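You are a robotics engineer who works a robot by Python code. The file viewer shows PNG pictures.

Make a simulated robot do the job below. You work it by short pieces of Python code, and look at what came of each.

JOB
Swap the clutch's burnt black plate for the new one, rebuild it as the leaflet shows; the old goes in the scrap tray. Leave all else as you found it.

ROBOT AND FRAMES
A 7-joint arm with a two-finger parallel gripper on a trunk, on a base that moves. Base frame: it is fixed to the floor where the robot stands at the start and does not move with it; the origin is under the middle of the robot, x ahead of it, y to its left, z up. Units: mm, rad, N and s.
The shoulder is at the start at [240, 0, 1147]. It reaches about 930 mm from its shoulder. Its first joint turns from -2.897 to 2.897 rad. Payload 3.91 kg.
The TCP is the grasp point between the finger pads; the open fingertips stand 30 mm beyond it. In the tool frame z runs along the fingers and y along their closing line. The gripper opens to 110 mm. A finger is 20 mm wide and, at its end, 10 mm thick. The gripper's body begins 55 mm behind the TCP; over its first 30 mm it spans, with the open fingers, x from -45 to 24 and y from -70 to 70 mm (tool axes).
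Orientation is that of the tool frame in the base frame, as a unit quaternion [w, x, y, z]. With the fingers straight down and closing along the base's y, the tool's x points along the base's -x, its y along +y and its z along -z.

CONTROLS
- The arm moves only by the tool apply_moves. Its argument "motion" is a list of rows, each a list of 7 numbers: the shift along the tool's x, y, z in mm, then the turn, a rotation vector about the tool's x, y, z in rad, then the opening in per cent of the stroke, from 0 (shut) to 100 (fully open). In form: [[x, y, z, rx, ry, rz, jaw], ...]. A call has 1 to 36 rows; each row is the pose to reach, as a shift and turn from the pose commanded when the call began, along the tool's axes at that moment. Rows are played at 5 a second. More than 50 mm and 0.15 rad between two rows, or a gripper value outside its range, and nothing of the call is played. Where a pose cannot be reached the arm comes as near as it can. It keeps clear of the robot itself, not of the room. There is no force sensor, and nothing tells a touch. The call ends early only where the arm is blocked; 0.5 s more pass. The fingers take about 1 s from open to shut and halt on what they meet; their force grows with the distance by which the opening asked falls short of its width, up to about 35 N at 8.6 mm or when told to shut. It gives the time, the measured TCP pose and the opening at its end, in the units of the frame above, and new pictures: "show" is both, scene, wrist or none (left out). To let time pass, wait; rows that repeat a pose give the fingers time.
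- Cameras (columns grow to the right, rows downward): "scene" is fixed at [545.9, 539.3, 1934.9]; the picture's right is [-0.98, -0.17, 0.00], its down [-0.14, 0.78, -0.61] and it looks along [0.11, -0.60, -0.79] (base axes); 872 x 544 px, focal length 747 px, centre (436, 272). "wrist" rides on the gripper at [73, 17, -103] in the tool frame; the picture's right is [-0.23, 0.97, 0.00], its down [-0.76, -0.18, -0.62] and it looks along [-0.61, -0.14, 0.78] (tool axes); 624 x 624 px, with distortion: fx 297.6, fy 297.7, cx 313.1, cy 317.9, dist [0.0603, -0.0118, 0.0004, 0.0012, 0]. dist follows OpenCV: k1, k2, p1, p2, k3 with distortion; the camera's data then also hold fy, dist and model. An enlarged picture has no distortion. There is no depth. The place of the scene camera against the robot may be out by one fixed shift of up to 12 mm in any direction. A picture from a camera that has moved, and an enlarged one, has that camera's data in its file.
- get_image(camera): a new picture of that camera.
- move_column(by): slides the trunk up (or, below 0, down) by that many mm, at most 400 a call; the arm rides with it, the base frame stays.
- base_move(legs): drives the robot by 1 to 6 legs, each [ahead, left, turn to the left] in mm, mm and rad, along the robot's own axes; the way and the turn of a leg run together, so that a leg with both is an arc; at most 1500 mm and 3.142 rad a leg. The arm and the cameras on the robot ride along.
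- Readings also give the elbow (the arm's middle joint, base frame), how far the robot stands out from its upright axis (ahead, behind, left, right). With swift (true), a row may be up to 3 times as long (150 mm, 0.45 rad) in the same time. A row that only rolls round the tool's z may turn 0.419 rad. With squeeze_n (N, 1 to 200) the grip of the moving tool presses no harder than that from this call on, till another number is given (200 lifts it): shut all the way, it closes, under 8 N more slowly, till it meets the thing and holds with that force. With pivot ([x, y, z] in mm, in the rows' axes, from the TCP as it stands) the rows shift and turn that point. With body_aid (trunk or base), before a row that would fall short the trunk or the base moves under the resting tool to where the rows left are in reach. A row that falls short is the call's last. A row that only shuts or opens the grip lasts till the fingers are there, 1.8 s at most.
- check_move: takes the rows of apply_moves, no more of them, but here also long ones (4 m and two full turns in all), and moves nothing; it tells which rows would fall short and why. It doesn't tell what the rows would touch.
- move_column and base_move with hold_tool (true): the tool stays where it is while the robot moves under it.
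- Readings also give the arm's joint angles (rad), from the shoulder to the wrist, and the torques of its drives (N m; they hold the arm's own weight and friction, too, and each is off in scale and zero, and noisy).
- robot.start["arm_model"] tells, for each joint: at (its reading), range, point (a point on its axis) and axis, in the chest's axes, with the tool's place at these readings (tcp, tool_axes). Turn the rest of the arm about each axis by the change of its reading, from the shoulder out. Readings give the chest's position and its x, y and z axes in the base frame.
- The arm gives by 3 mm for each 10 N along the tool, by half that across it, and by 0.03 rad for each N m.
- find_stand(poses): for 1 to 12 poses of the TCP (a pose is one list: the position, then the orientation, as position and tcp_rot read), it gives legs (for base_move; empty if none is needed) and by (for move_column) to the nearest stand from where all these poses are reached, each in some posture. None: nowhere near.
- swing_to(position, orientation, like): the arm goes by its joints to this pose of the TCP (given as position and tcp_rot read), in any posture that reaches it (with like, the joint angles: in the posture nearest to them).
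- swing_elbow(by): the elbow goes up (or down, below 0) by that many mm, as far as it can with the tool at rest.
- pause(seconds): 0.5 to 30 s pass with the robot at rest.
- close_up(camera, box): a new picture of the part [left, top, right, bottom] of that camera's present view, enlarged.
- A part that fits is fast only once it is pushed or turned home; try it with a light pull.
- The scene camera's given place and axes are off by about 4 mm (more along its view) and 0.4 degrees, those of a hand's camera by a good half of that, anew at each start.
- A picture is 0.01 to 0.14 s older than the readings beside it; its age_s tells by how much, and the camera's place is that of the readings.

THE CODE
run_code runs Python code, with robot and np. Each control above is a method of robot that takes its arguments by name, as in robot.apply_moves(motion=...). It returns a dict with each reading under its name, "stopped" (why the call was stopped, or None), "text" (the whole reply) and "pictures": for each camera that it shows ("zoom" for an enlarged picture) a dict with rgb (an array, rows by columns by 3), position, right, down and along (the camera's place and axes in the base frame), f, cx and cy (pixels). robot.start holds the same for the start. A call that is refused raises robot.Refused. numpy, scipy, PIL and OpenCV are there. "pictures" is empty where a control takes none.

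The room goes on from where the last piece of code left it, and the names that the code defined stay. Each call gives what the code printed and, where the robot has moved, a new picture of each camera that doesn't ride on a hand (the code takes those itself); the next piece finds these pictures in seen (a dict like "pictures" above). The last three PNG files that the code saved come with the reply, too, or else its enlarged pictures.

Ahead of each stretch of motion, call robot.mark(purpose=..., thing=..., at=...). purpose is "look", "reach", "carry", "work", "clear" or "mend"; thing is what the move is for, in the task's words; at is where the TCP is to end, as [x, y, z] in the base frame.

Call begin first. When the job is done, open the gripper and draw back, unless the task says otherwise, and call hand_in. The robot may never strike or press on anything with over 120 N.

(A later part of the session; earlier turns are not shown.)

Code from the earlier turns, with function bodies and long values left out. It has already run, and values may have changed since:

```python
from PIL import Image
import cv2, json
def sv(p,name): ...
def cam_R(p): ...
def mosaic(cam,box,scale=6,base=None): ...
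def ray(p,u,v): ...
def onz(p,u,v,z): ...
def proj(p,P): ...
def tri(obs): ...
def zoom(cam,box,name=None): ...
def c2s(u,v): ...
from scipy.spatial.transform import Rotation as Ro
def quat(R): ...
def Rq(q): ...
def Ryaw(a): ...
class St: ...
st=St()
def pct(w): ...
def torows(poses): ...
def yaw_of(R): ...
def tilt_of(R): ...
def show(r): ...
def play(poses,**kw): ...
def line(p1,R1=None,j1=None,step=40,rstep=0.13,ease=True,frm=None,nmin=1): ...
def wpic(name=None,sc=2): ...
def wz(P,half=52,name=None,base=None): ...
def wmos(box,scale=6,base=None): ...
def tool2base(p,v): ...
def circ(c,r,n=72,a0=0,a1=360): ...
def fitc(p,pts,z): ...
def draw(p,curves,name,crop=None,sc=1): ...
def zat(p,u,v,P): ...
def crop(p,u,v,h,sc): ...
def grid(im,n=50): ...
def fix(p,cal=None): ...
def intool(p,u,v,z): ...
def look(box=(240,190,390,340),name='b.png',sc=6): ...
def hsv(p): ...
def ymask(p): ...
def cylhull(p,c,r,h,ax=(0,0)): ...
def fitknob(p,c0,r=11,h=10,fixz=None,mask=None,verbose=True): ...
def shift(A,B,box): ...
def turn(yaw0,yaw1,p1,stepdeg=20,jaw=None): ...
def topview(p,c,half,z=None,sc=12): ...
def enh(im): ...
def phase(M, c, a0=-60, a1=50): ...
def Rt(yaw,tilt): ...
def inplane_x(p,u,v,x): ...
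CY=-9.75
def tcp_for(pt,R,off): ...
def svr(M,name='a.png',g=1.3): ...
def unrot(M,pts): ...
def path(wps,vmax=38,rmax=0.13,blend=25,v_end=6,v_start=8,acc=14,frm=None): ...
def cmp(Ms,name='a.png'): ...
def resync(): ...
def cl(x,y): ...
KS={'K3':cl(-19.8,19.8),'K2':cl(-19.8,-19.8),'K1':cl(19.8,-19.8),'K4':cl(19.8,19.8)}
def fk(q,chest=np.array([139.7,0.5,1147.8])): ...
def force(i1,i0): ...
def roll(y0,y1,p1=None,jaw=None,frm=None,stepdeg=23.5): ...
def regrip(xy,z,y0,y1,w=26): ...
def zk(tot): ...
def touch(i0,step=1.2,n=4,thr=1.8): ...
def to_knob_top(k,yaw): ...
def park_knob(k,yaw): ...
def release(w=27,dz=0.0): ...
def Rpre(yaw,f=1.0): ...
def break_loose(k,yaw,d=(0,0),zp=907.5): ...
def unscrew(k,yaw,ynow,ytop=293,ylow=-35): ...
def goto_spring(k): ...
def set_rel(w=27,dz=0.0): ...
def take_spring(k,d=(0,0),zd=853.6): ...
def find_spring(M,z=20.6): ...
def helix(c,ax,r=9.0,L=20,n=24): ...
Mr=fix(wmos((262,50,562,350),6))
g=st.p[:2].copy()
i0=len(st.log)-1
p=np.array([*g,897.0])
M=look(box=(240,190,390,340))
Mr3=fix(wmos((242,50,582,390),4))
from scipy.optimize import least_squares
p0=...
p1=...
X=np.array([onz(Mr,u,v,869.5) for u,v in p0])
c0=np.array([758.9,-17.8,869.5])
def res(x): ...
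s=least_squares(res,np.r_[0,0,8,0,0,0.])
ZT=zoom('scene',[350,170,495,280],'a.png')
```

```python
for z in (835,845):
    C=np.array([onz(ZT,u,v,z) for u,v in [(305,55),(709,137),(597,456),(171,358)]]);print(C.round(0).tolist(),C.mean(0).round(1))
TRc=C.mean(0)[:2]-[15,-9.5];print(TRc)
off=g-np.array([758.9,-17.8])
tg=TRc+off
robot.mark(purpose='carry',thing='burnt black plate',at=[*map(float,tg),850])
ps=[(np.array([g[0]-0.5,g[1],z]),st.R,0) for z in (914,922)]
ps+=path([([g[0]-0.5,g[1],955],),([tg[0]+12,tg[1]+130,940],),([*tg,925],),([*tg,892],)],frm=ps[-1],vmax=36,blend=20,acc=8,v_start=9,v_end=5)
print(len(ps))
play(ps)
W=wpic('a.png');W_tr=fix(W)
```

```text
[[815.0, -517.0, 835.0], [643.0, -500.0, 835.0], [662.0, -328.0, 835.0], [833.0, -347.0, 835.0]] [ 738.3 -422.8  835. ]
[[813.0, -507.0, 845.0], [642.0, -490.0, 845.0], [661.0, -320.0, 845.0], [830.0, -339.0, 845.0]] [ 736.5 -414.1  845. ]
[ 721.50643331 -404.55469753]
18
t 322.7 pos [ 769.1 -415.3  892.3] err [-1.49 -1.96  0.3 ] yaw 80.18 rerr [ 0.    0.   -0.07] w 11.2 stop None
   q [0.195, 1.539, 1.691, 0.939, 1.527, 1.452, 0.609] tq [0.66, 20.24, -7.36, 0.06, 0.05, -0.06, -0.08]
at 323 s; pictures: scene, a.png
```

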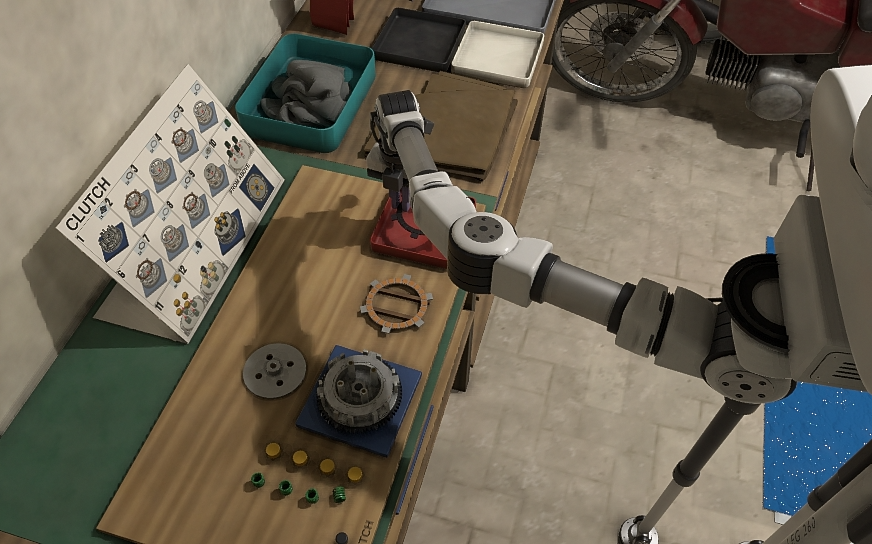

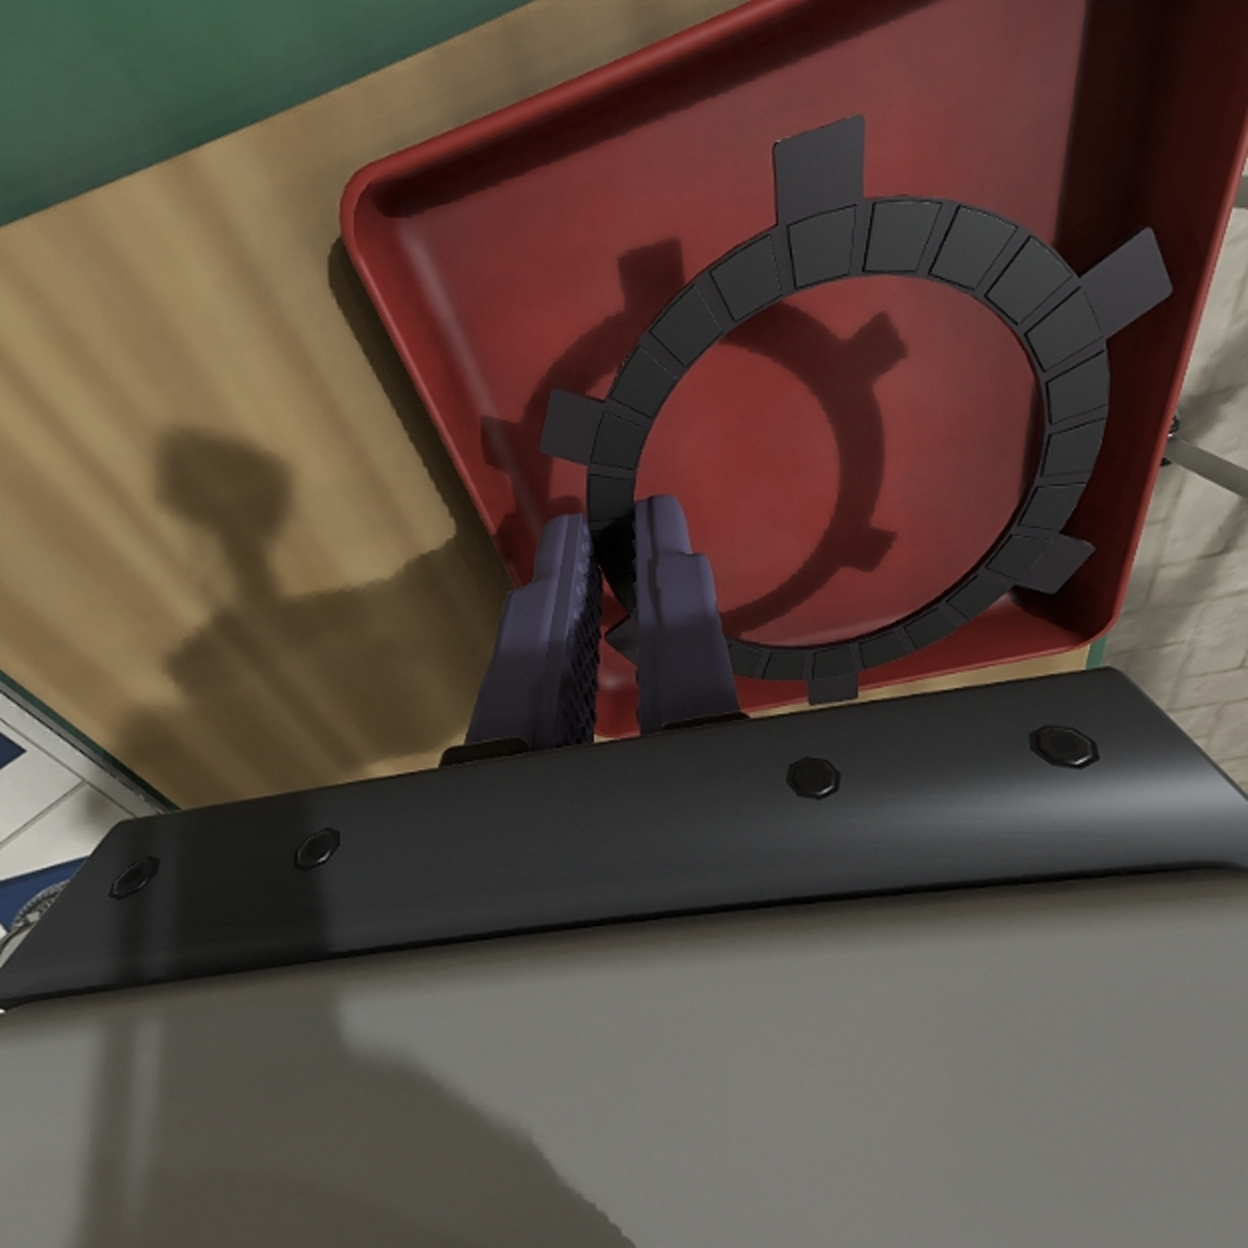

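```python
E={'px':[(350,245),(520,590)],'my':[(380,172),(760,5)],'mx':[(1240,130),(1122,615)],'py':[(1090,642),(860,690)]}
for z in (835,840,845):
    print(z,{k:[onz(W_tr,u/2-0.25,v/2-0.25,z)[:2].round(0).tolist() for u,v in p] for k,p in E.items()})
print(W_tr['tcp'])
S_open=zoom('scene',[290,335,435,430],'b.png')
S_new=zoom('scene',[325,258,470,349],'c.png')
```

```text
835 {'px': [[801.0, -489.0], [812.0, -397.0]], 'my': [[787.0, -496.0], [711.0, -489.0]], 'mx': [[632.0, -435.0], [642.0, -315.0]], 'py': [[650.0, -306.0], [721.0, -312.0]]}
840 {'px': [[799.0, -489.0], [809.0, -400.0]], 'my': [[786.0, -496.0], [712.0, -488.0]], 'mx': [[635.0, -437.0], [645.0, -320.0]], 'py': [[653.0, -312.0], [722.0, -318.0]]}
845 {'px': [[797.0, -489.0], [807.0, -402.0]], 'my': [[784.0, -495.0], [713.0, -488.0]], 'mx': [[639.0, -438.0], [648.0, -325.0]], 'py': [[656.0, -318.0], [722.0, -323.0]]}
[ 770.16077071 -413.94127422  891.25412367]
at 323 s; pictures: b.png, c.png
```

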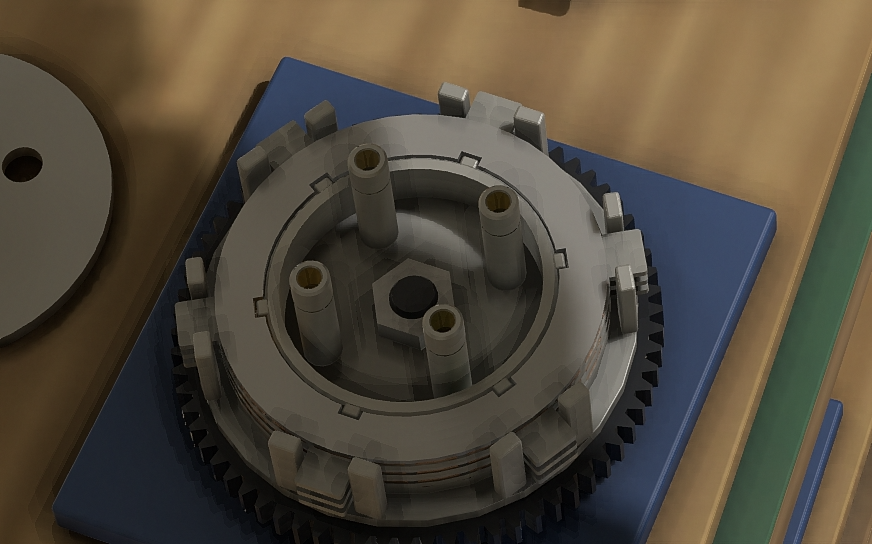

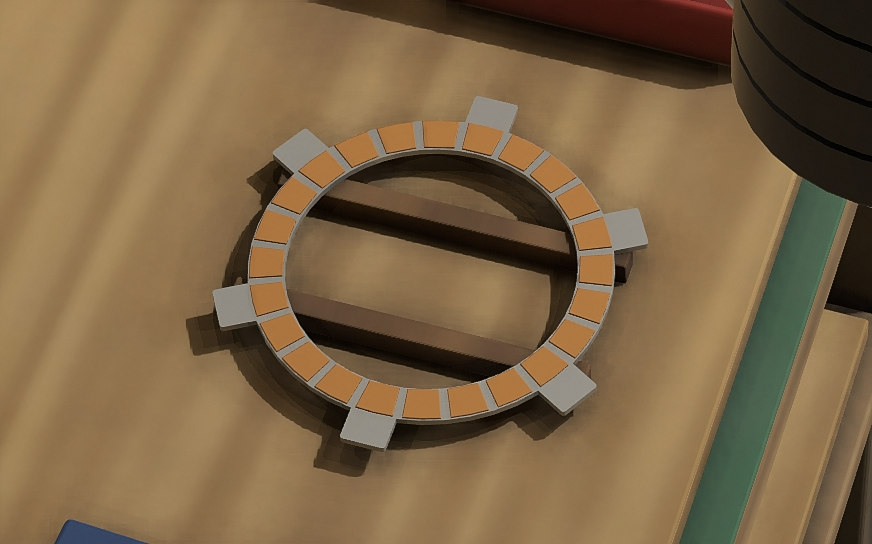

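```python
i0=len(st.log)-1
robot.mark(purpose='carry',thing='burnt black plate',at=[*map(float,tg),848])
play(path([([tg[0]+0.5,tg[1],848.5],)],vmax=20,acc=6,v_start=7,v_end=2.5))
print(force(-1,i0))
W=wpic('a.png')
def pads(p,thr=None):
    im=cv2.GaussianBlur(p['rgb'],(3,3),0).astype(float)
    m=((im[...,0]>im[...,1]*1.33)&(im[...,0]>im[...,2]*2.15)&(im[...,0]>110)).astype(np.uint8)
    m=cv2.morphologyEx(m,cv2.MORPH_OPEN,np.ones((3,3),np.uint8))
    n,lab,stt,cen=cv2.connectedComponentsWithStats(m)
    return m,lab,stt,cen
m,lab,stt,cen=pads(S_new)
ok=[i for i in range(1,len(stt)) if 400<stt[i,4]<1500];print(len(ok))
for z in (824,828):
    c,r,e=fitc(S_new,cen[ok],z);P=np.array([onz(S_new,u,v,z) for u,v in cen[ok]])-c
    a=np.arctan2(P[:,1],P[:,0]);print(c,r,np.abs(e).max(),np.degrees(np.angle(np.exp(24j*a).mean()))/24)
```

```text
t 324.0 pos [ 768.3 -415.1  849. ] err [-2.79 -1.76  0.5 ] yaw 80.18 rerr [ 0.    0.   -0.07] w 11.2 stop None
   q [0.213, 1.48, 1.719, 0.901, 1.552, 1.396, 0.625] tq [0.33, 19.83, -6.91, 0.15, 0.04, -0.08, -0.09]
(array([ 0.1,  0. , -0.9]), array([-0.29,  0.13,  0.17,  0.11, -0.03, -0.02, -0.01]))
25
[ 743.13 -242.99  824.  ] 57.82 54.51 0.8986275575567396
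[ 742.42 -240.18  828.  ] 57.62 54.32 0.8983176353397678
at 324 s; pictures: scene, a.png
```

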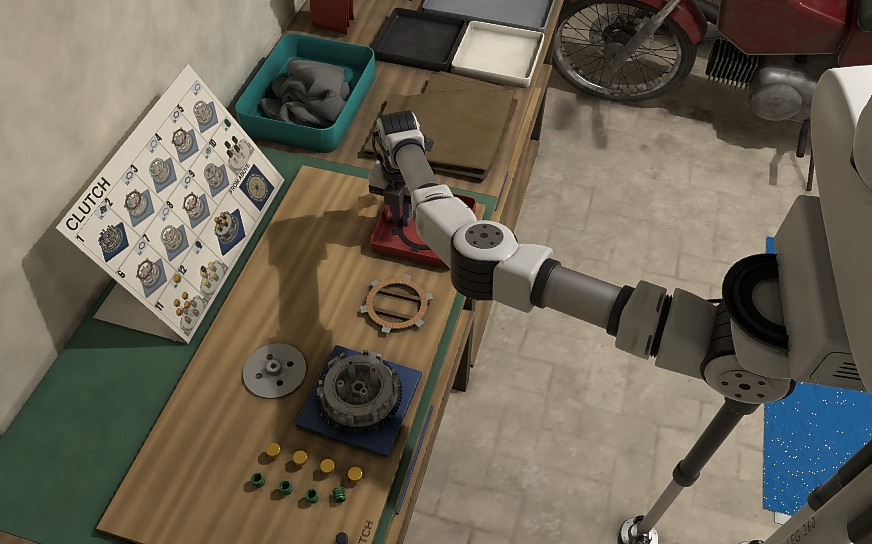

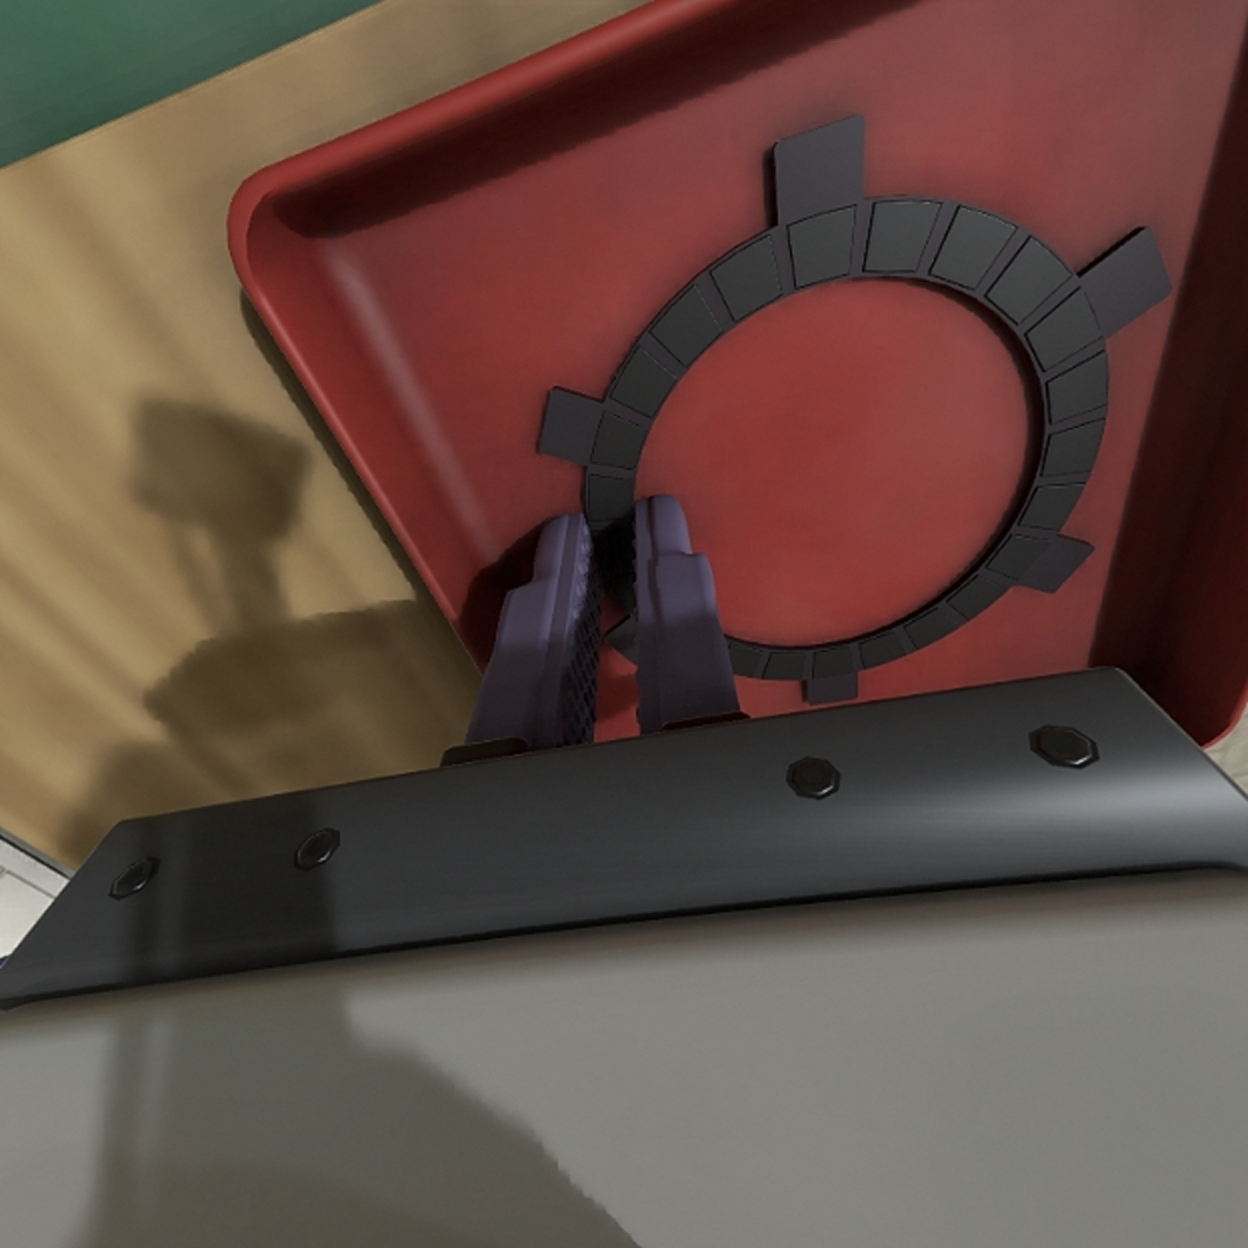

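```python
ok2=[i for i in ok if np.hypot(cen[i][0]-432,(cen[i][1]-270)*1.22)<200];print(len(ok2))
c,r,e=fitc(S_new,cen[ok2],826);P=np.array([onz(S_new,u,v,826) for u,v in cen[ok2]])-c
a=np.arctan2(P[:,1],P[:,0]);ph=np.degrees(np.angle(np.exp(24j*a).mean()))/24;print(c,r,np.abs(e).max(),ph)
T=np.array([onz(S_new,u,v,826) for u,v in [(364,444),(218,309),(583,401),(644,224),(497,99),(289,140)]])-c
print(np.degrees(np.arctan2(T[:,1],T[:,0])).round(1))
NC=c[:2]-[16,-10];print(NC)
ta=np.degrees(np.angle(np.exp(6j*np.arctan2(T[:,1],T[:,0])).mean()*np.exp(-6j*np.radians(30))))/6;print('gap angle',ta)
assert abs(ta)<12 and np.abs(e).max()<1.5
robot.mark(purpose='clear',thing='burnt black plate',at=[*map(float,tg),890])
p=st.p.copy()
play([(p,st.R,pct(20))])
gn=NC+49.6*np.array([np.cos(np.radians(ta)),np.sin(np.radians(ta))])
YN=90+ta
robot.mark(purpose='reach',thing='new plate',at=[*map(float,gn),854])
ps=path([([p[0],p[1],912],),([*gn,905],Ryaw(YN)),([*gn,872],)],vmax=44,blend=22,v_start=9,v_end=5)
play(ps)
W=wpic();Mn=fix(wmos((242,50,582,390),4,W));sv(Mn,'a.png')
```

```text
24
[ 752.9  -224.14  826.  ] 50.39 0.33 -6.38705687794999
[  84.7   24.1  143.5 -156.4  -96.3  -36.4]
[ 736.9  -214.14]
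gap angle -6.1459156295175985
t 324.8 pos [ 768.6 -414.6  847.6] err [-2.49 -1.26 -0.9 ] yaw 80.18 rerr [ 0.    0.   -0.07] w 20.0 stop None
   q [0.213, 1.478, 1.719, 0.901, 1.552, 1.396, 0.625] tq [0.26, 20.23, -7.02, 0.16, 0.01, 0.07, -0.05]
t 327.0 pos [ 786.7 -222.2  872.2] err [ 0.49 -2.75  0.2 ] yaw 83.43 rerr [-0.26 -0.23 -0.43] w 20.0 stop None
   q [-0.321, 1.538, 1.73, 1.415, 1.581, 1.401, 0.586] tq [1.08, 17.03, -9.19, 0.47, 0.06, -0.06, -0.09]
at 327 s; pictures: scene, a.png
```

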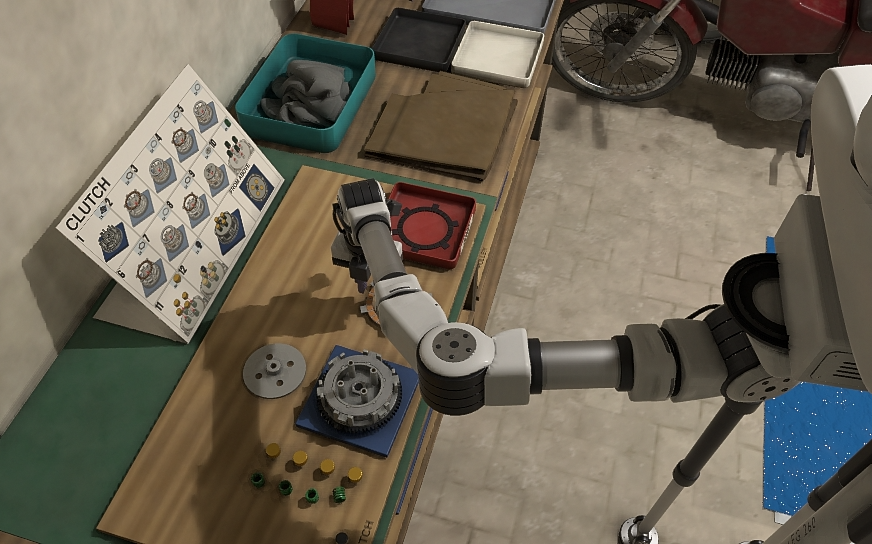

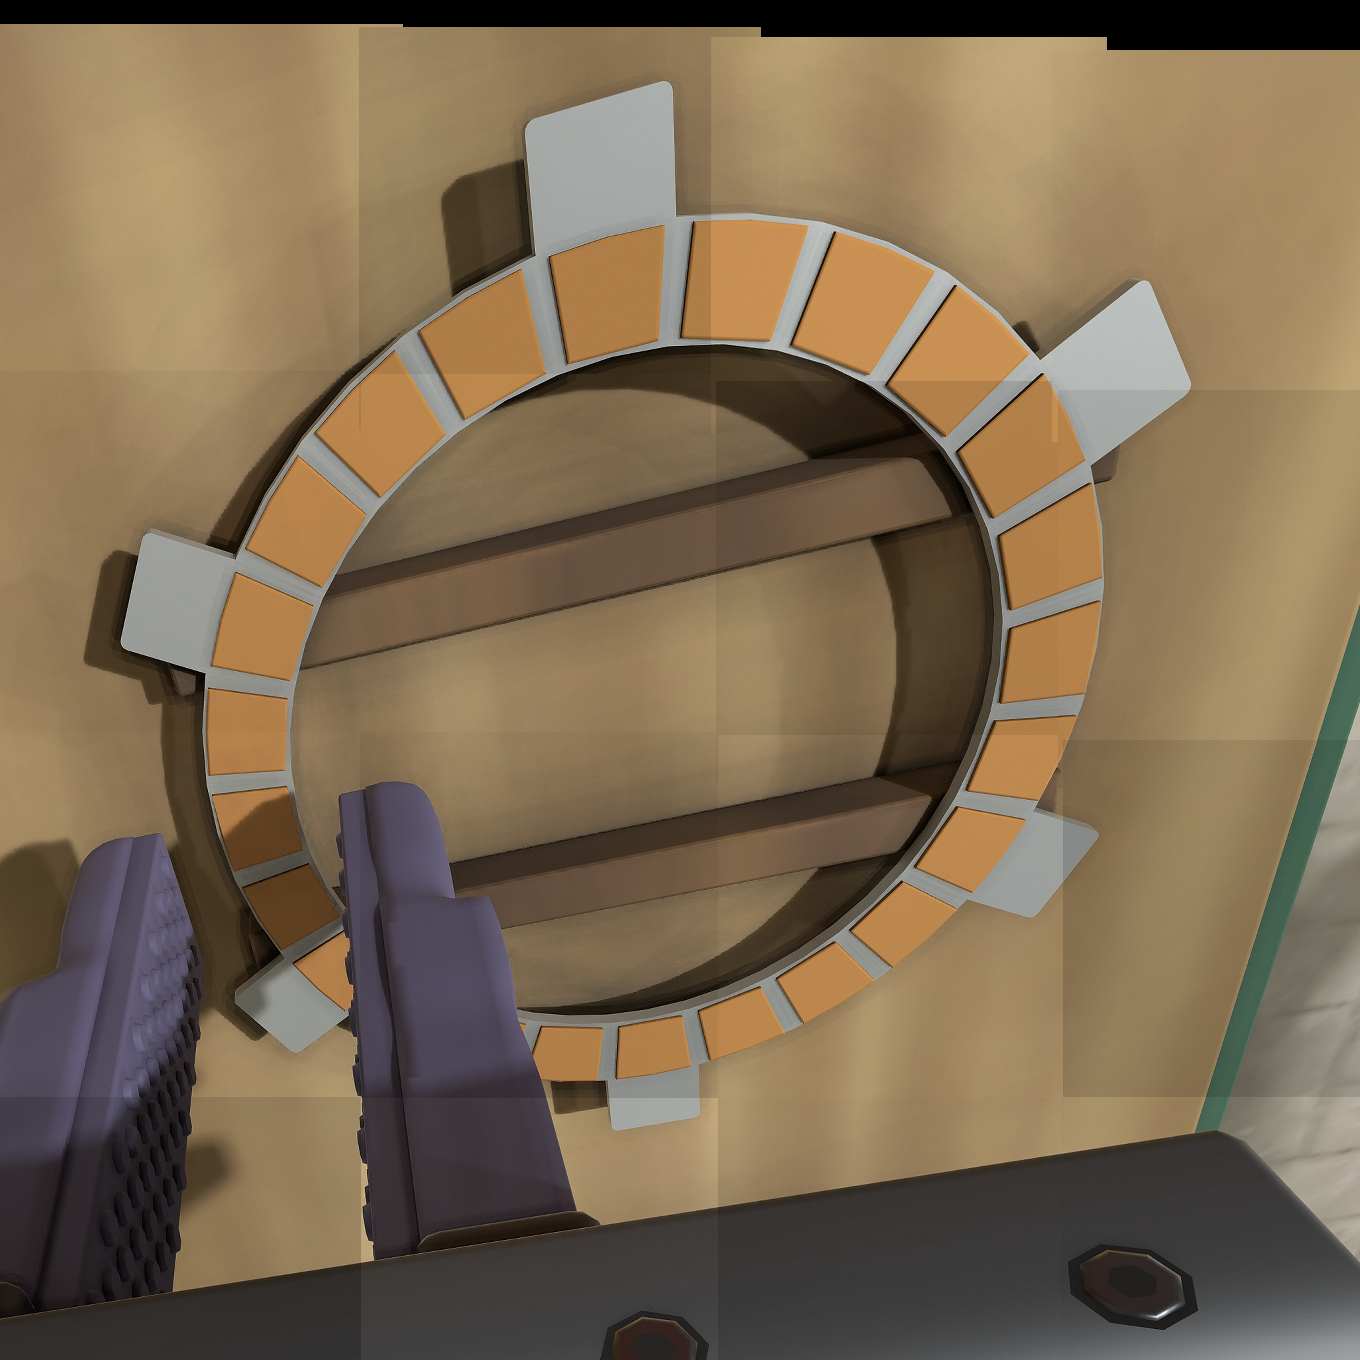

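```python
RC=50.4
def ringfit(M,c0,yaw0,tilt=False,amin=1500,verbose=True):
    im=cv2.GaussianBlur(M['rgb'],(3,3),0).astype(float)
    m=((im[...,0]>im[...,1]*1.28)&(im[...,0]>im[...,2]*1.95)&(im[...,0]>45)).astype(np.uint8)
    m=cv2.morphologyEx(m,cv2.MORPH_OPEN,np.ones((5,5),np.uint8))
    n,lab,stt,cen=cv2.connectedComponentsWithStats(m)
    obs=[]
    for i in range(1,n):
        if stt[i,4]<amin or stt[i,4]>40000: continue
        ct=max(cv2.findContours((lab==i).astype(np.uint8),cv2.RETR_EXTERNAL,cv2.CHAIN_APPROX_NONE)[0],key=len)[:,0].astype(float)
        d=np.c_[(ct[:,0]-M['cx'])/M['f'],(ct[:,1]-M['cy'])/M['f'],np.ones(len(ct))]@cam_R(M).T
        P=M['position']+d*((c0[2]-M['position'][2])/d[:,2:3])
        mo=cv2.moments((P[:,:2]-c0[:2]).astype(np.float32))
        if abs(mo['m00'])<1: continue
        q=np.array([mo['m10'],mo['m01']])/mo['m00']
        if abs(np.linalg.norm(q)-RC)<7: obs.append((q,abs(mo['m00'])))
    med=np.median([o[1] for o in obs]);obs=[o for o in obs if 0.9<o[1]/med<1.1]
    Q=np.array([np.r_[o[0]+c0[:2],c0[2]] for o in obs]);uv=proj(M,Q)
    k=np.round((np.degrees(np.arctan2(Q[:,1]-c0[1],Q[:,0]-c0[0]))-yaw0)/15)
    mod=RC*np.stack([np.cos(np.radians(15*k)),np.sin(np.radians(15*k)),0*k],1)
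    def Rm(x): return Ro.from_rotvec([x[4],x[5],0]).as_matrix()@Ro.from_euler('z',x[3]).as_matrix() if tilt else Ro.from_euler('z',x[3]).as_matrix()
    s=least_squares(lambda x:(proj(M,mod@Rm(x).T+x[:3])-uv).ravel(),np.r_[c0,np.radians(yaw0),[0,0] if tilt else []],loss='soft_l1',f_scale=1.5)
    c=s.x[:3];R=Rm(s.x)
    ct=M['R'].T@(c-M['tcp'])
    if verbose: print('n',len(obs),'c',c.round(2),'yaw/tilt',np.degrees(s.x[3:]).round(2),'rms',np.sqrt((s.fun**2).mean()).round(2),'in tool',ct.round(2))
    return c,R,np.degrees(s.x[3])
cN,RN,yN=ringfit(Mn,np.array([737,-216,826.]),-6.3);ringfit(Mn,cN,yN,True)
print(Mn['tcp'],st.p)
# old ring in the grip, same model
def cornerfit(M,pts,idx,c0):
    mod=np.array([[r*np.cos(np.radians(a)),r*np.sin(np.radians(a)),0] for r,a in idx])
    s=least_squares(lambda x:(proj(M,mod@Ro.from_rotvec(x[3:]).as_matrix().T+x[:3])-np.array(pts)).ravel(),np.r_[c0,0,0,np.radians(CY)],loss='soft_l1',f_scale=2)
    print(s.x[:3].round(2),np.degrees(s.x[3:]).round(2),'tool',(M['R'].T@(s.x[:3]-M['tcp'])).round(2))
ri,ro=45.25,55.27
idx=[(ro,-84),(ro,-96),(ri,-96),(ri,-84),(ri,-144),(ro,-144),(ro,-156),(ri,-156),(ri,156),(ro,156),(ro,144),(ro,-36),(ri,-36),(ri,-24),(ro,-24)]
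sel=[0,1,2,3,4,5,6,7,9,10,11,12,13,14,15]
cornerfit(Mr,[p0[i] for i in sel],idx,c0);cornerfit(Mr3,[p1[i] for i in sel],idx,c0)
pn=[(550,257),(664,226),(659,339),(568,363),(958,452),(1043,374),(1085,460),(993,518),(959,807),(1025,820),(972,893),(236,573),(313,605),(292,681),(212,665)]
cornerfit(Mn,pn,idx,cN)
```

```text
n 21 c [ 737.75 -214.91  823.55] yaw/tilt [-6.4] rms 0.51 in tool [-0.59 48.51 47.69]
n 21 c [ 737.73 -214.88  823.48] yaw/tilt [-6.42  0.23 -0.03] rms 0.38 in tool [-0.61 48.54 47.77]
[ 785.71947226 -220.79118131  871.43552086] [ 786.21492237 -219.45021958  872.        ]
[759.11 -18.41 870.29] [ 0.4   0.18 -9.58] tool [-0.23 49.26 43.34]
[758.99 -17.84 878.13] [ 0.83  0.31 -9.59] tool [-0.42 49.6  28.03]
[ 737.69 -215.06  824.  ] [ 0.33 -0.03 -6.44] tool [-0.43 48.55 47.25]
at 327 s; pictures: none, as the robot has not moved
```

```python
p=st.p+st.R@np.array([-0.5,-1.0,20.3])
robot.mark(purpose='reach',thing='new plate',at=[*map(float,p)])
play(line(p,step=8))
W=wpic();Mn1=fix(wmos((242,40,582,390),4,W));sv(Mn1,'a.png')
cN,RN,yN=ringfit(Mn1,cN,yN);ringfit(Mn1,cN,yN,True);print(Mn1['tcp'])
```

```text
t 328.1 pos [ 788.  -221.9  850.9] err [ 0.74 -2.84 -0.8 ] yaw 83.84 rerr [-0.09 -0.24 -0.02] w 20.0 stop None
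   q [-0.314, 1.51, 1.754, 1.398, 1.6, 1.375, 0.585] tq [0.19, 17.03, -8.99, 0.49, 0.12, -0.07, -0.08]
n 21 c [ 737.05 -214.17  823.4 ] yaw/tilt [-6.45] rms 0.53 in tool [-0.61 49.32 26.68]
n 21 c [ 737.03 -214.14  823.34] yaw/tilt [-6.46  0.2  -0.  ] rms 0.38 in tool [-0.63 49.35 26.74]
[ 785.97646546 -219.88915653  850.21495183]
at 328 s; pictures: scene, a.png
```

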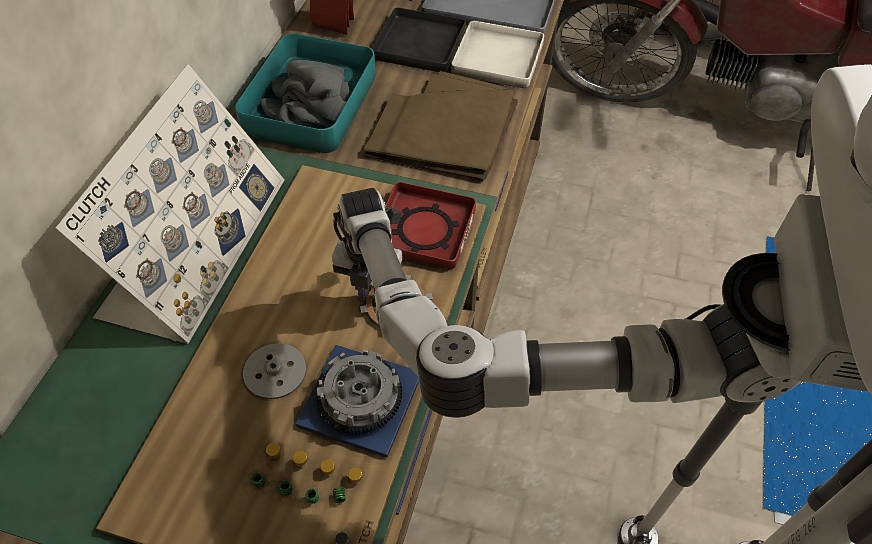

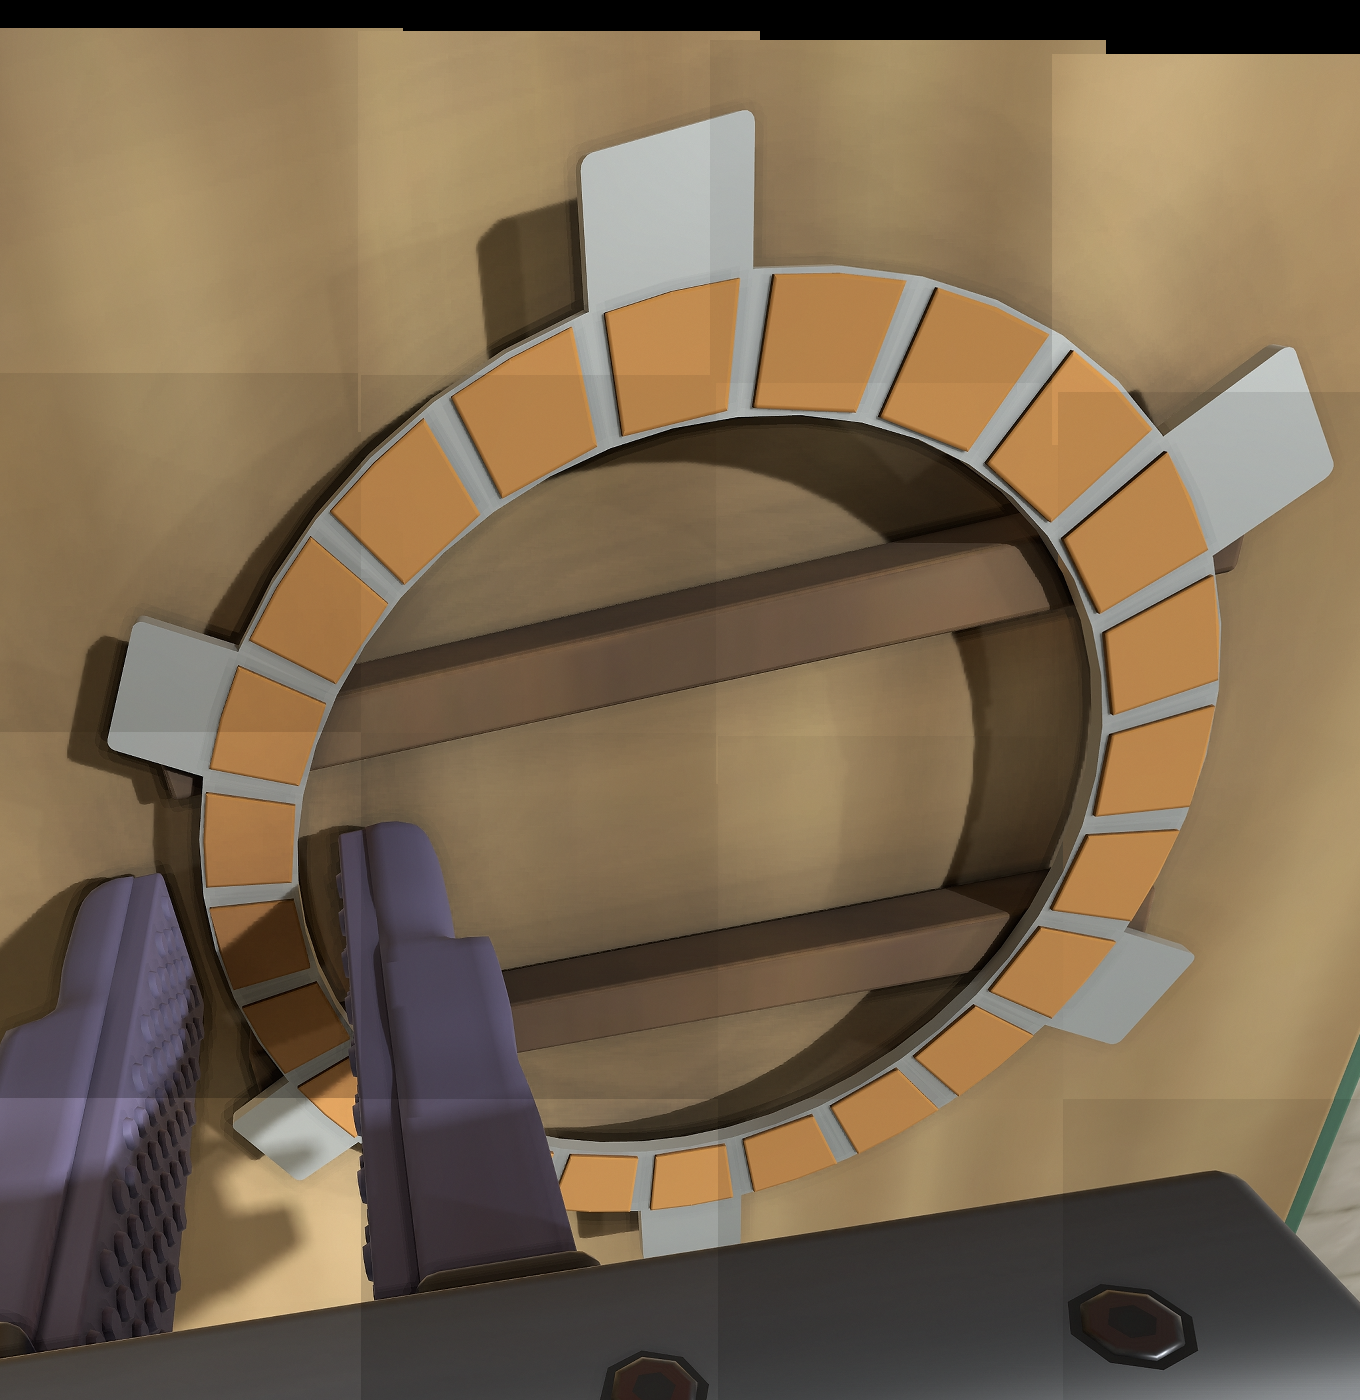

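```python
p=st.p.copy()
r=play([(p,st.R,0)])
assert 10<r['gripper_width']<13.5
W=wpic();Mn2=fix(wmos((242,40,582,390),4,W))
c_,R_,y_=ringfit(Mn2,cN,yN,True)
ct=Mn2['R'].T@(c_-Mn2['tcp']);dy=y_-np.degrees(np.arctan2(-Mn2['R'][1,1],-Mn2['R'][0,1]));print('ring yaw rel. hand',dy)
YI=90+(-9.6)-dy
tgt=np.array([759.1,-18.2,0])-Ryaw(YI)@np.array([ct[0],ct[1],0]);print(tgt,YI)
robot.mark(purpose='carry',thing='new plate',at=[float(tgt[0]),float(tgt[1]),899])
ps=[(p+[0,0,4],st.R,0)]
ps+=path([([p[0],p[1],945],),([tgt[0],tgt[1],952],Ryaw(YI)),([tgt[0],tgt[1],912],)],frm=ps[-1],vmax=34,blend=26,acc=8,v_start=7,v_end=4)
print(len(ps),[(q[0].round().tolist()) for q in ps])
```

```text
t 328.9 pos [ 788.5 -221.5  850.9] err [ 1.24 -2.44 -0.8 ] yaw 83.84 rerr [-0.09 -0.24 -0.02] w 10.9 stop None
   q [-0.314, 1.51, 1.754, 1.396, 1.6, 1.375, 0.586] tq [0.64, 17.17, -9.13, 0.23, 0.0, 0.04, -0.02]
n 19 c [ 737.29 -213.54  823.45] yaw/tilt [-7.09  0.18  0.02] rms 0.23 in tool [-0.82 49.6  26.53]
ring yaw rel. hand -1.0507313089621935
[808.03033559 -26.38011201   0.        ] 81.4507313089622
14 [[787.0, -219.0, 856.0], [787.0, -219.0, 866.0], [787.0, -219.0, 882.0], [787.0, -219.0, 906.0], [788.0, -215.0, 935.0], [791.0, -188.0, 946.0], [794.0, -156.0, 947.0], [797.0, -125.0, 948.0], [801.0, -94.0, 950.0], [804.0, -63.0, 951.0], [807.0, -35.0, 950.0], [808.0, -26.0, 933.0], [808.0, -26.0, 919.0], [808.0, -26.0, 912.0]]
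at 329 s; pictures: scene, 1019_zoom.png, 1020_zoom.png, 1021_zoom.png
```

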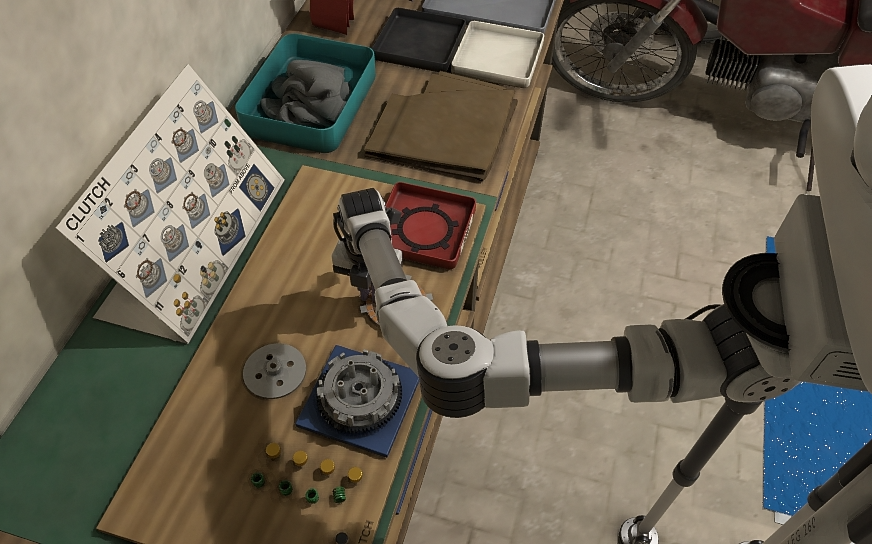

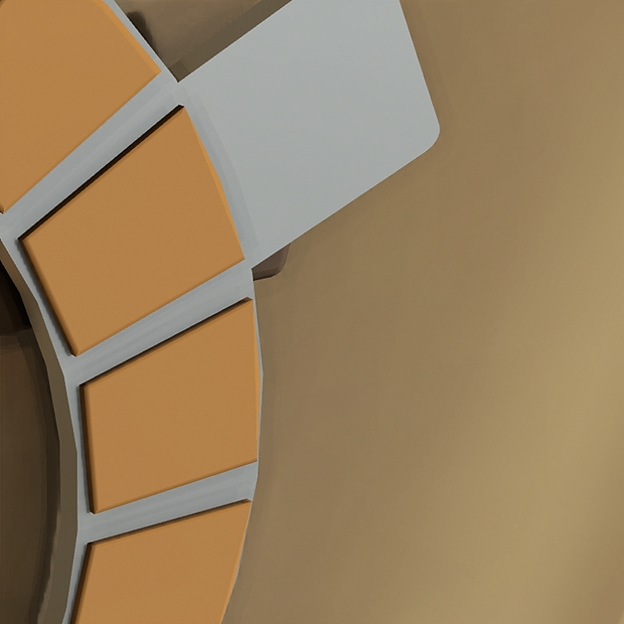

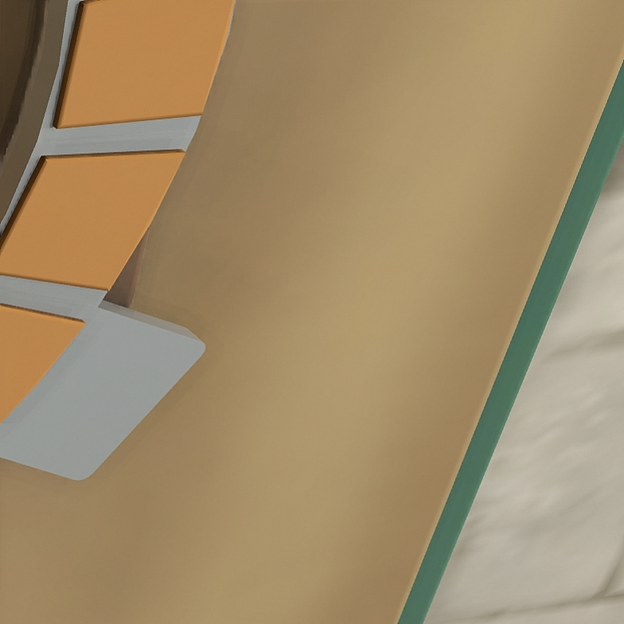

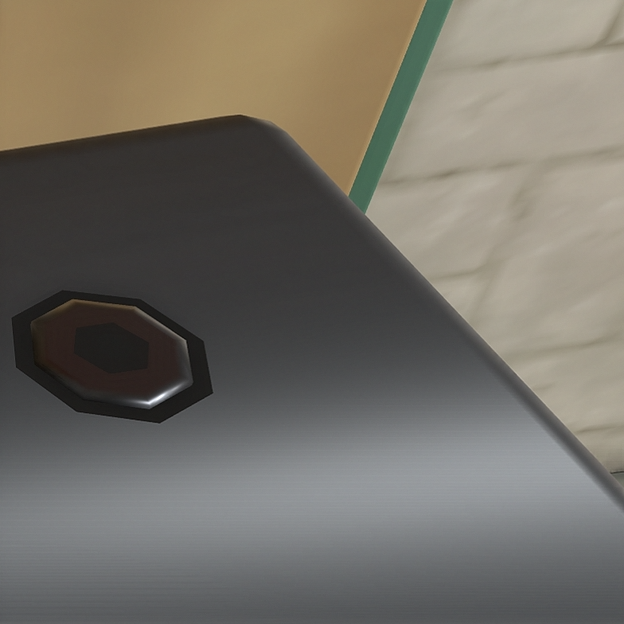

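```python
play(ps)
W=wpic();Mi=fix(wmos((242,40,582,390),4,W));sv(Mi,'a.png')
c_,R_,y_=ringfit(Mi,np.array([759,-18,885.]),-9.6,True);print(Mi['tcp'])
Z=zoom('scene',[290,335,435,430],'c.png')
```

```text
t 332.1 pos [808.7 -27.7 908.9] err [ 0.67 -1.32 -3.1 ] yaw 81.56 rerr [-0.16  0.01  0.11] w 10.9 stop None
   q [-0.71, 1.592, 1.689, 1.525, 1.545, 1.45, 0.908] tq [0.41, 17.05, -9.8, -0.01, 0.02, -0.04, -0.08]
n 19 c [758.83 -18.59 883.65] yaw/tilt [-9.52  0.36 -0.09] rms 0.25 in tool [-0.84 49.62 26.54]
[807.70554655 -26.68505394 910.35549138]
at 332 s; pictures: scene, a.png, c.png
```

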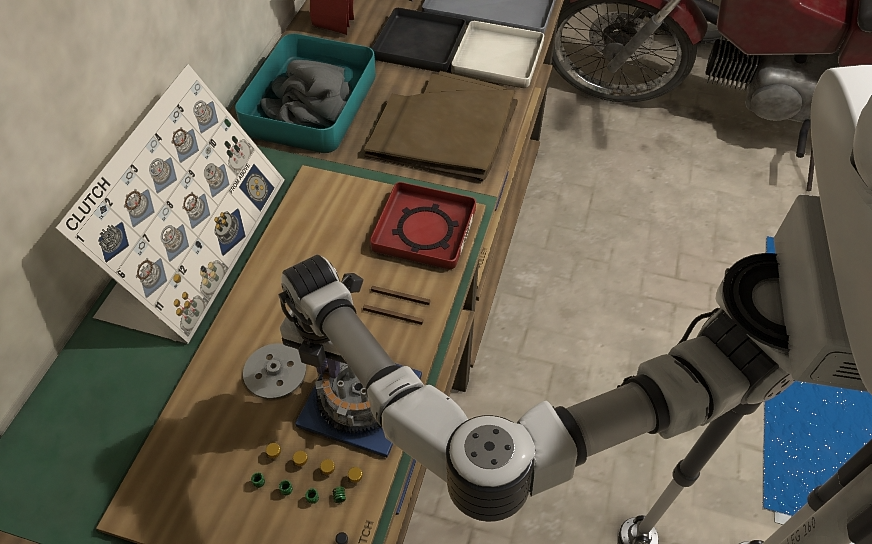

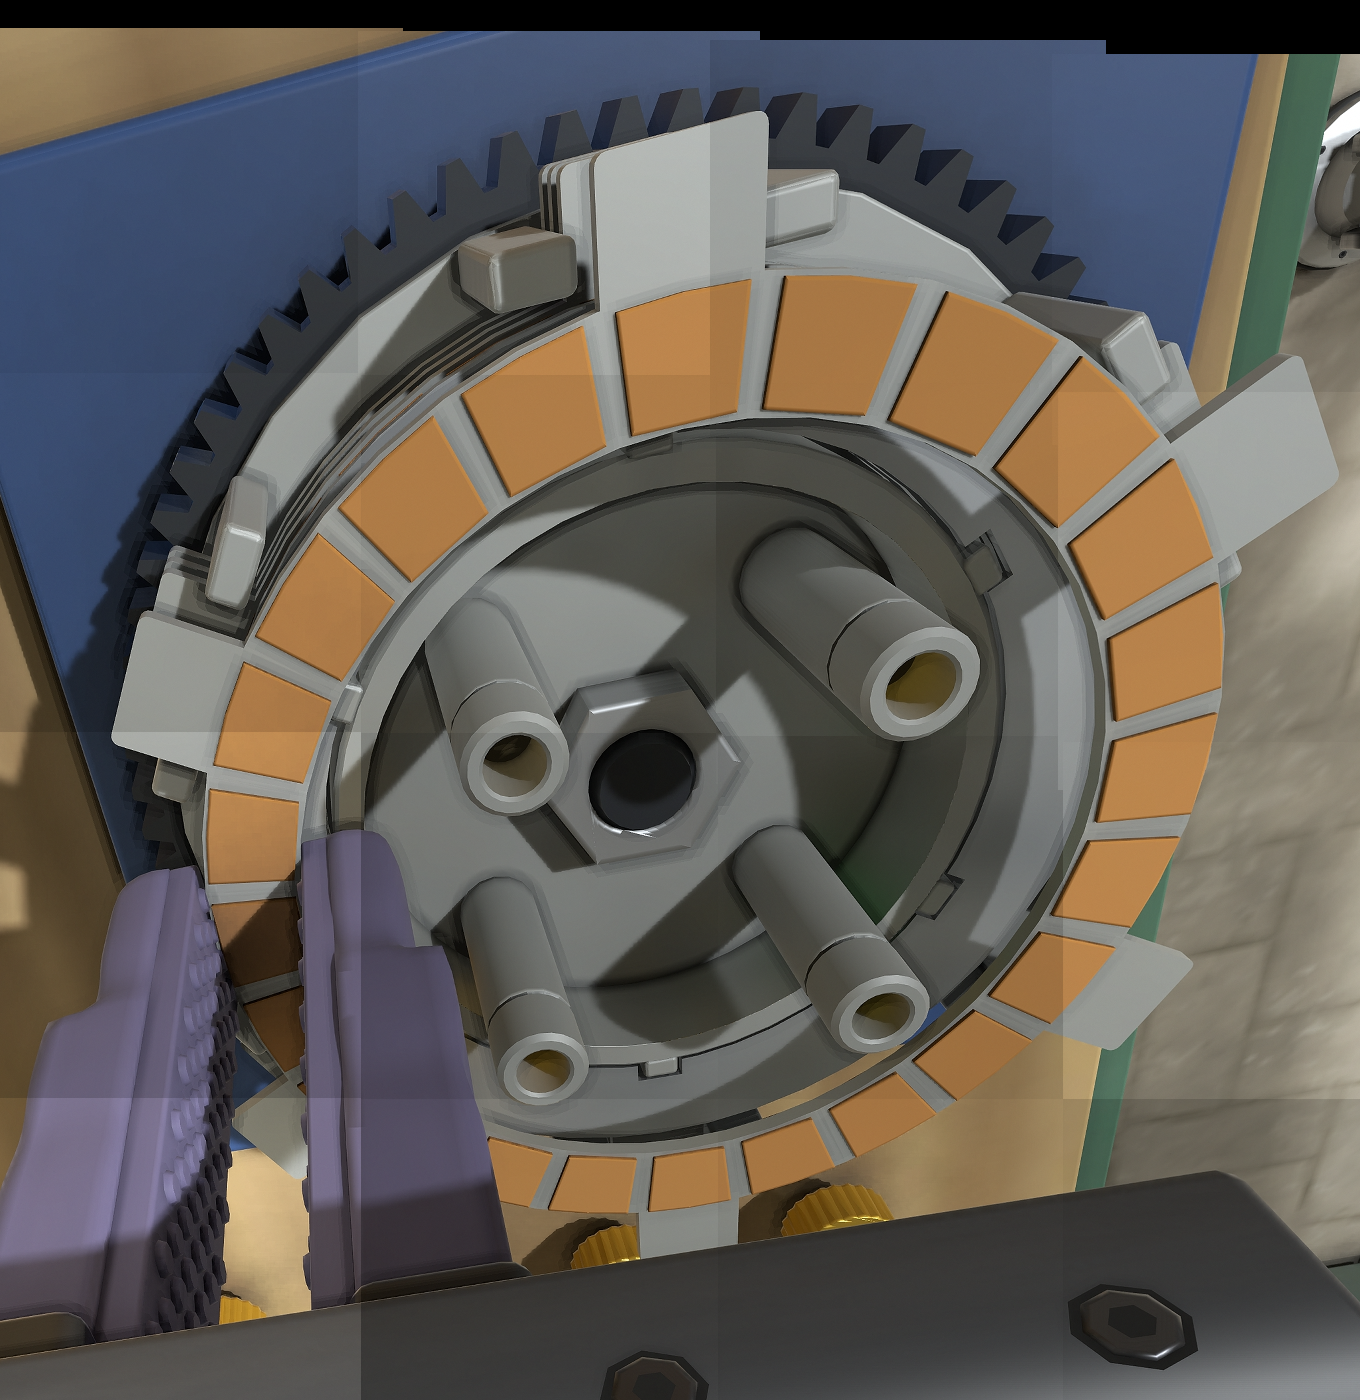

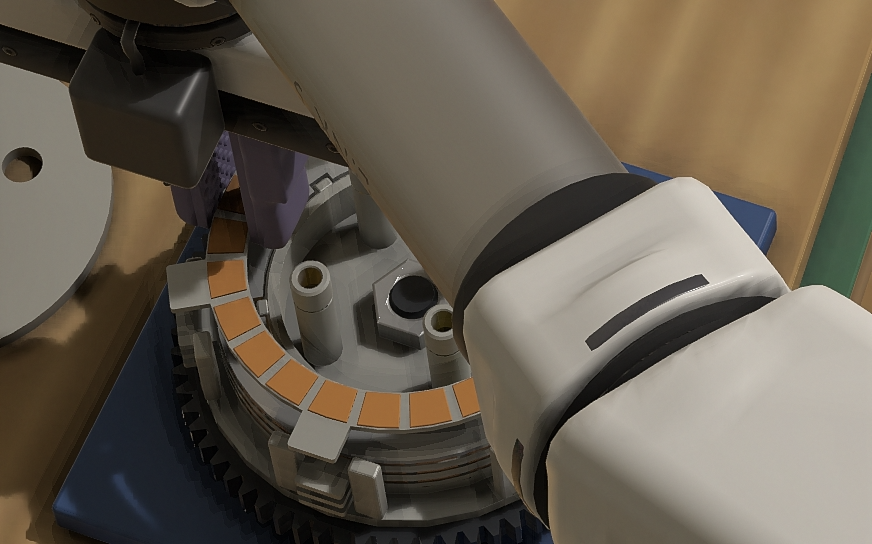

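```python
def edgecircle(M,c,r,dr=0.6,n=72,search=1.6,it=3,tool=False):
    """fit a horizontal circle of about radius r near c (3D) to image edges"""
    G=cv2.GaussianBlur(M['rgb'].astype(np.float32),(0,0),0.9)
    a=np.linspace(0,2*np.pi,n,endpoint=False);U=np.stack([np.cos(a),np.sin(a),0*a],1)
    def grad(P):  # P (...,n,3)
        def s(Q):
            uv=proj(M,Q.reshape(-1,3)).astype(np.float32).reshape(-1,n,2)
            return cv2.remap(G,uv[...,0],uv[...,1],cv2.INTER_LINEAR)
        return np.linalg.norm(s(P+U*0.12)-s(P-U*0.12),axis=-1)
    c=np.array(c,float)
    d=np.arange(-search,search+1e-6,0.2);D=np.array([[x,y,0] for x in d for y in d])
    sc=np.minimum(grad(c+D[:,None]+r*U[None]),25).mean(1);c=c+D[sc.argmax()]
    for k in range(it):
        rr=r+np.arange(-dr,dr+1e-6,0.03)/(1+k*0.5)
        g=grad(c+rr[:,None,None]*U[None]);j=g.argmax(0);w=np.minimum(g.max(0),25)/25
        P=c+rr[j][:,None]*U
        s=least_squares(lambda x:(np.linalg.norm(P[:,:2]-x[:2],axis=1)-x[2])*w,np.r_[c[:2],r],loss='cauchy',f_scale=0.06)
        c[:2]=s.x[:2];r=s.x[2]
    return c,r
def posts(M,keys=('K1','K2','K3','K4'),z=893.0,r=3.5,v=True):
    out={}
    for k in keys:
        c,rr=edgecircle(M,[*KS[k],z],r,dr=0.35);out[k]=c
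        if v: print(k,c.round(2),round(rr,2))
    return out
A=posts(Mr,('K1','K2','K3'));B=posts(Mi)
for k in A: print(k,(B[k]-A[k]).round(2))
def sq(P):
    ks=list(P);mod={'K1':(1,-1),'K2':(-1,-1),'K3':(-1,1),'K4':(1,1)}
    z=np.array([complex(*P[k][:2]) for k in ks]);m=np.array([complex(*mod[k]) for k in ks])
    s=np.linalg.lstsq(np.c_[np.ones(len(m)),m],z,rcond=None)[0]
    return np.array([s[0].real,s[0].imag]).round(2),round(abs(s[1])*2,2),round(np.degrees(np.angle(s[1])),2)
print(sq(A),sq(B))
draw(Mi,[circ(B[k],3.5,36) for k in B],'a.png',crop=(400,550,1100,1150))
```

```text
K1 [775.06 -41.47 893.  ] 3.43
K2 [736.03 -34.7  893.  ] 3.52
K3 [742.87   4.64 893.  ] 3.66
K1 [774.49 -41.19 893.  ] 3.39
K2 [735.65 -34.41 893.  ] 3.5
K3 [742.58   4.32 893.  ] 3.26
K4 [781.35  -2.36 893.  ] 3.28
K1 [-0.57  0.28  0.  ]
K2 [-0.38  0.29  0.  ]
K3 [-0.29 -0.32  0.  ]
(array([759.  , -18.46]), np.float64(39.77), np.float64(-9.97)) (array([758.52, -18.41]), np.float64(39.39), np.float64(-9.96))
at 332 s; pictures: a.png
```

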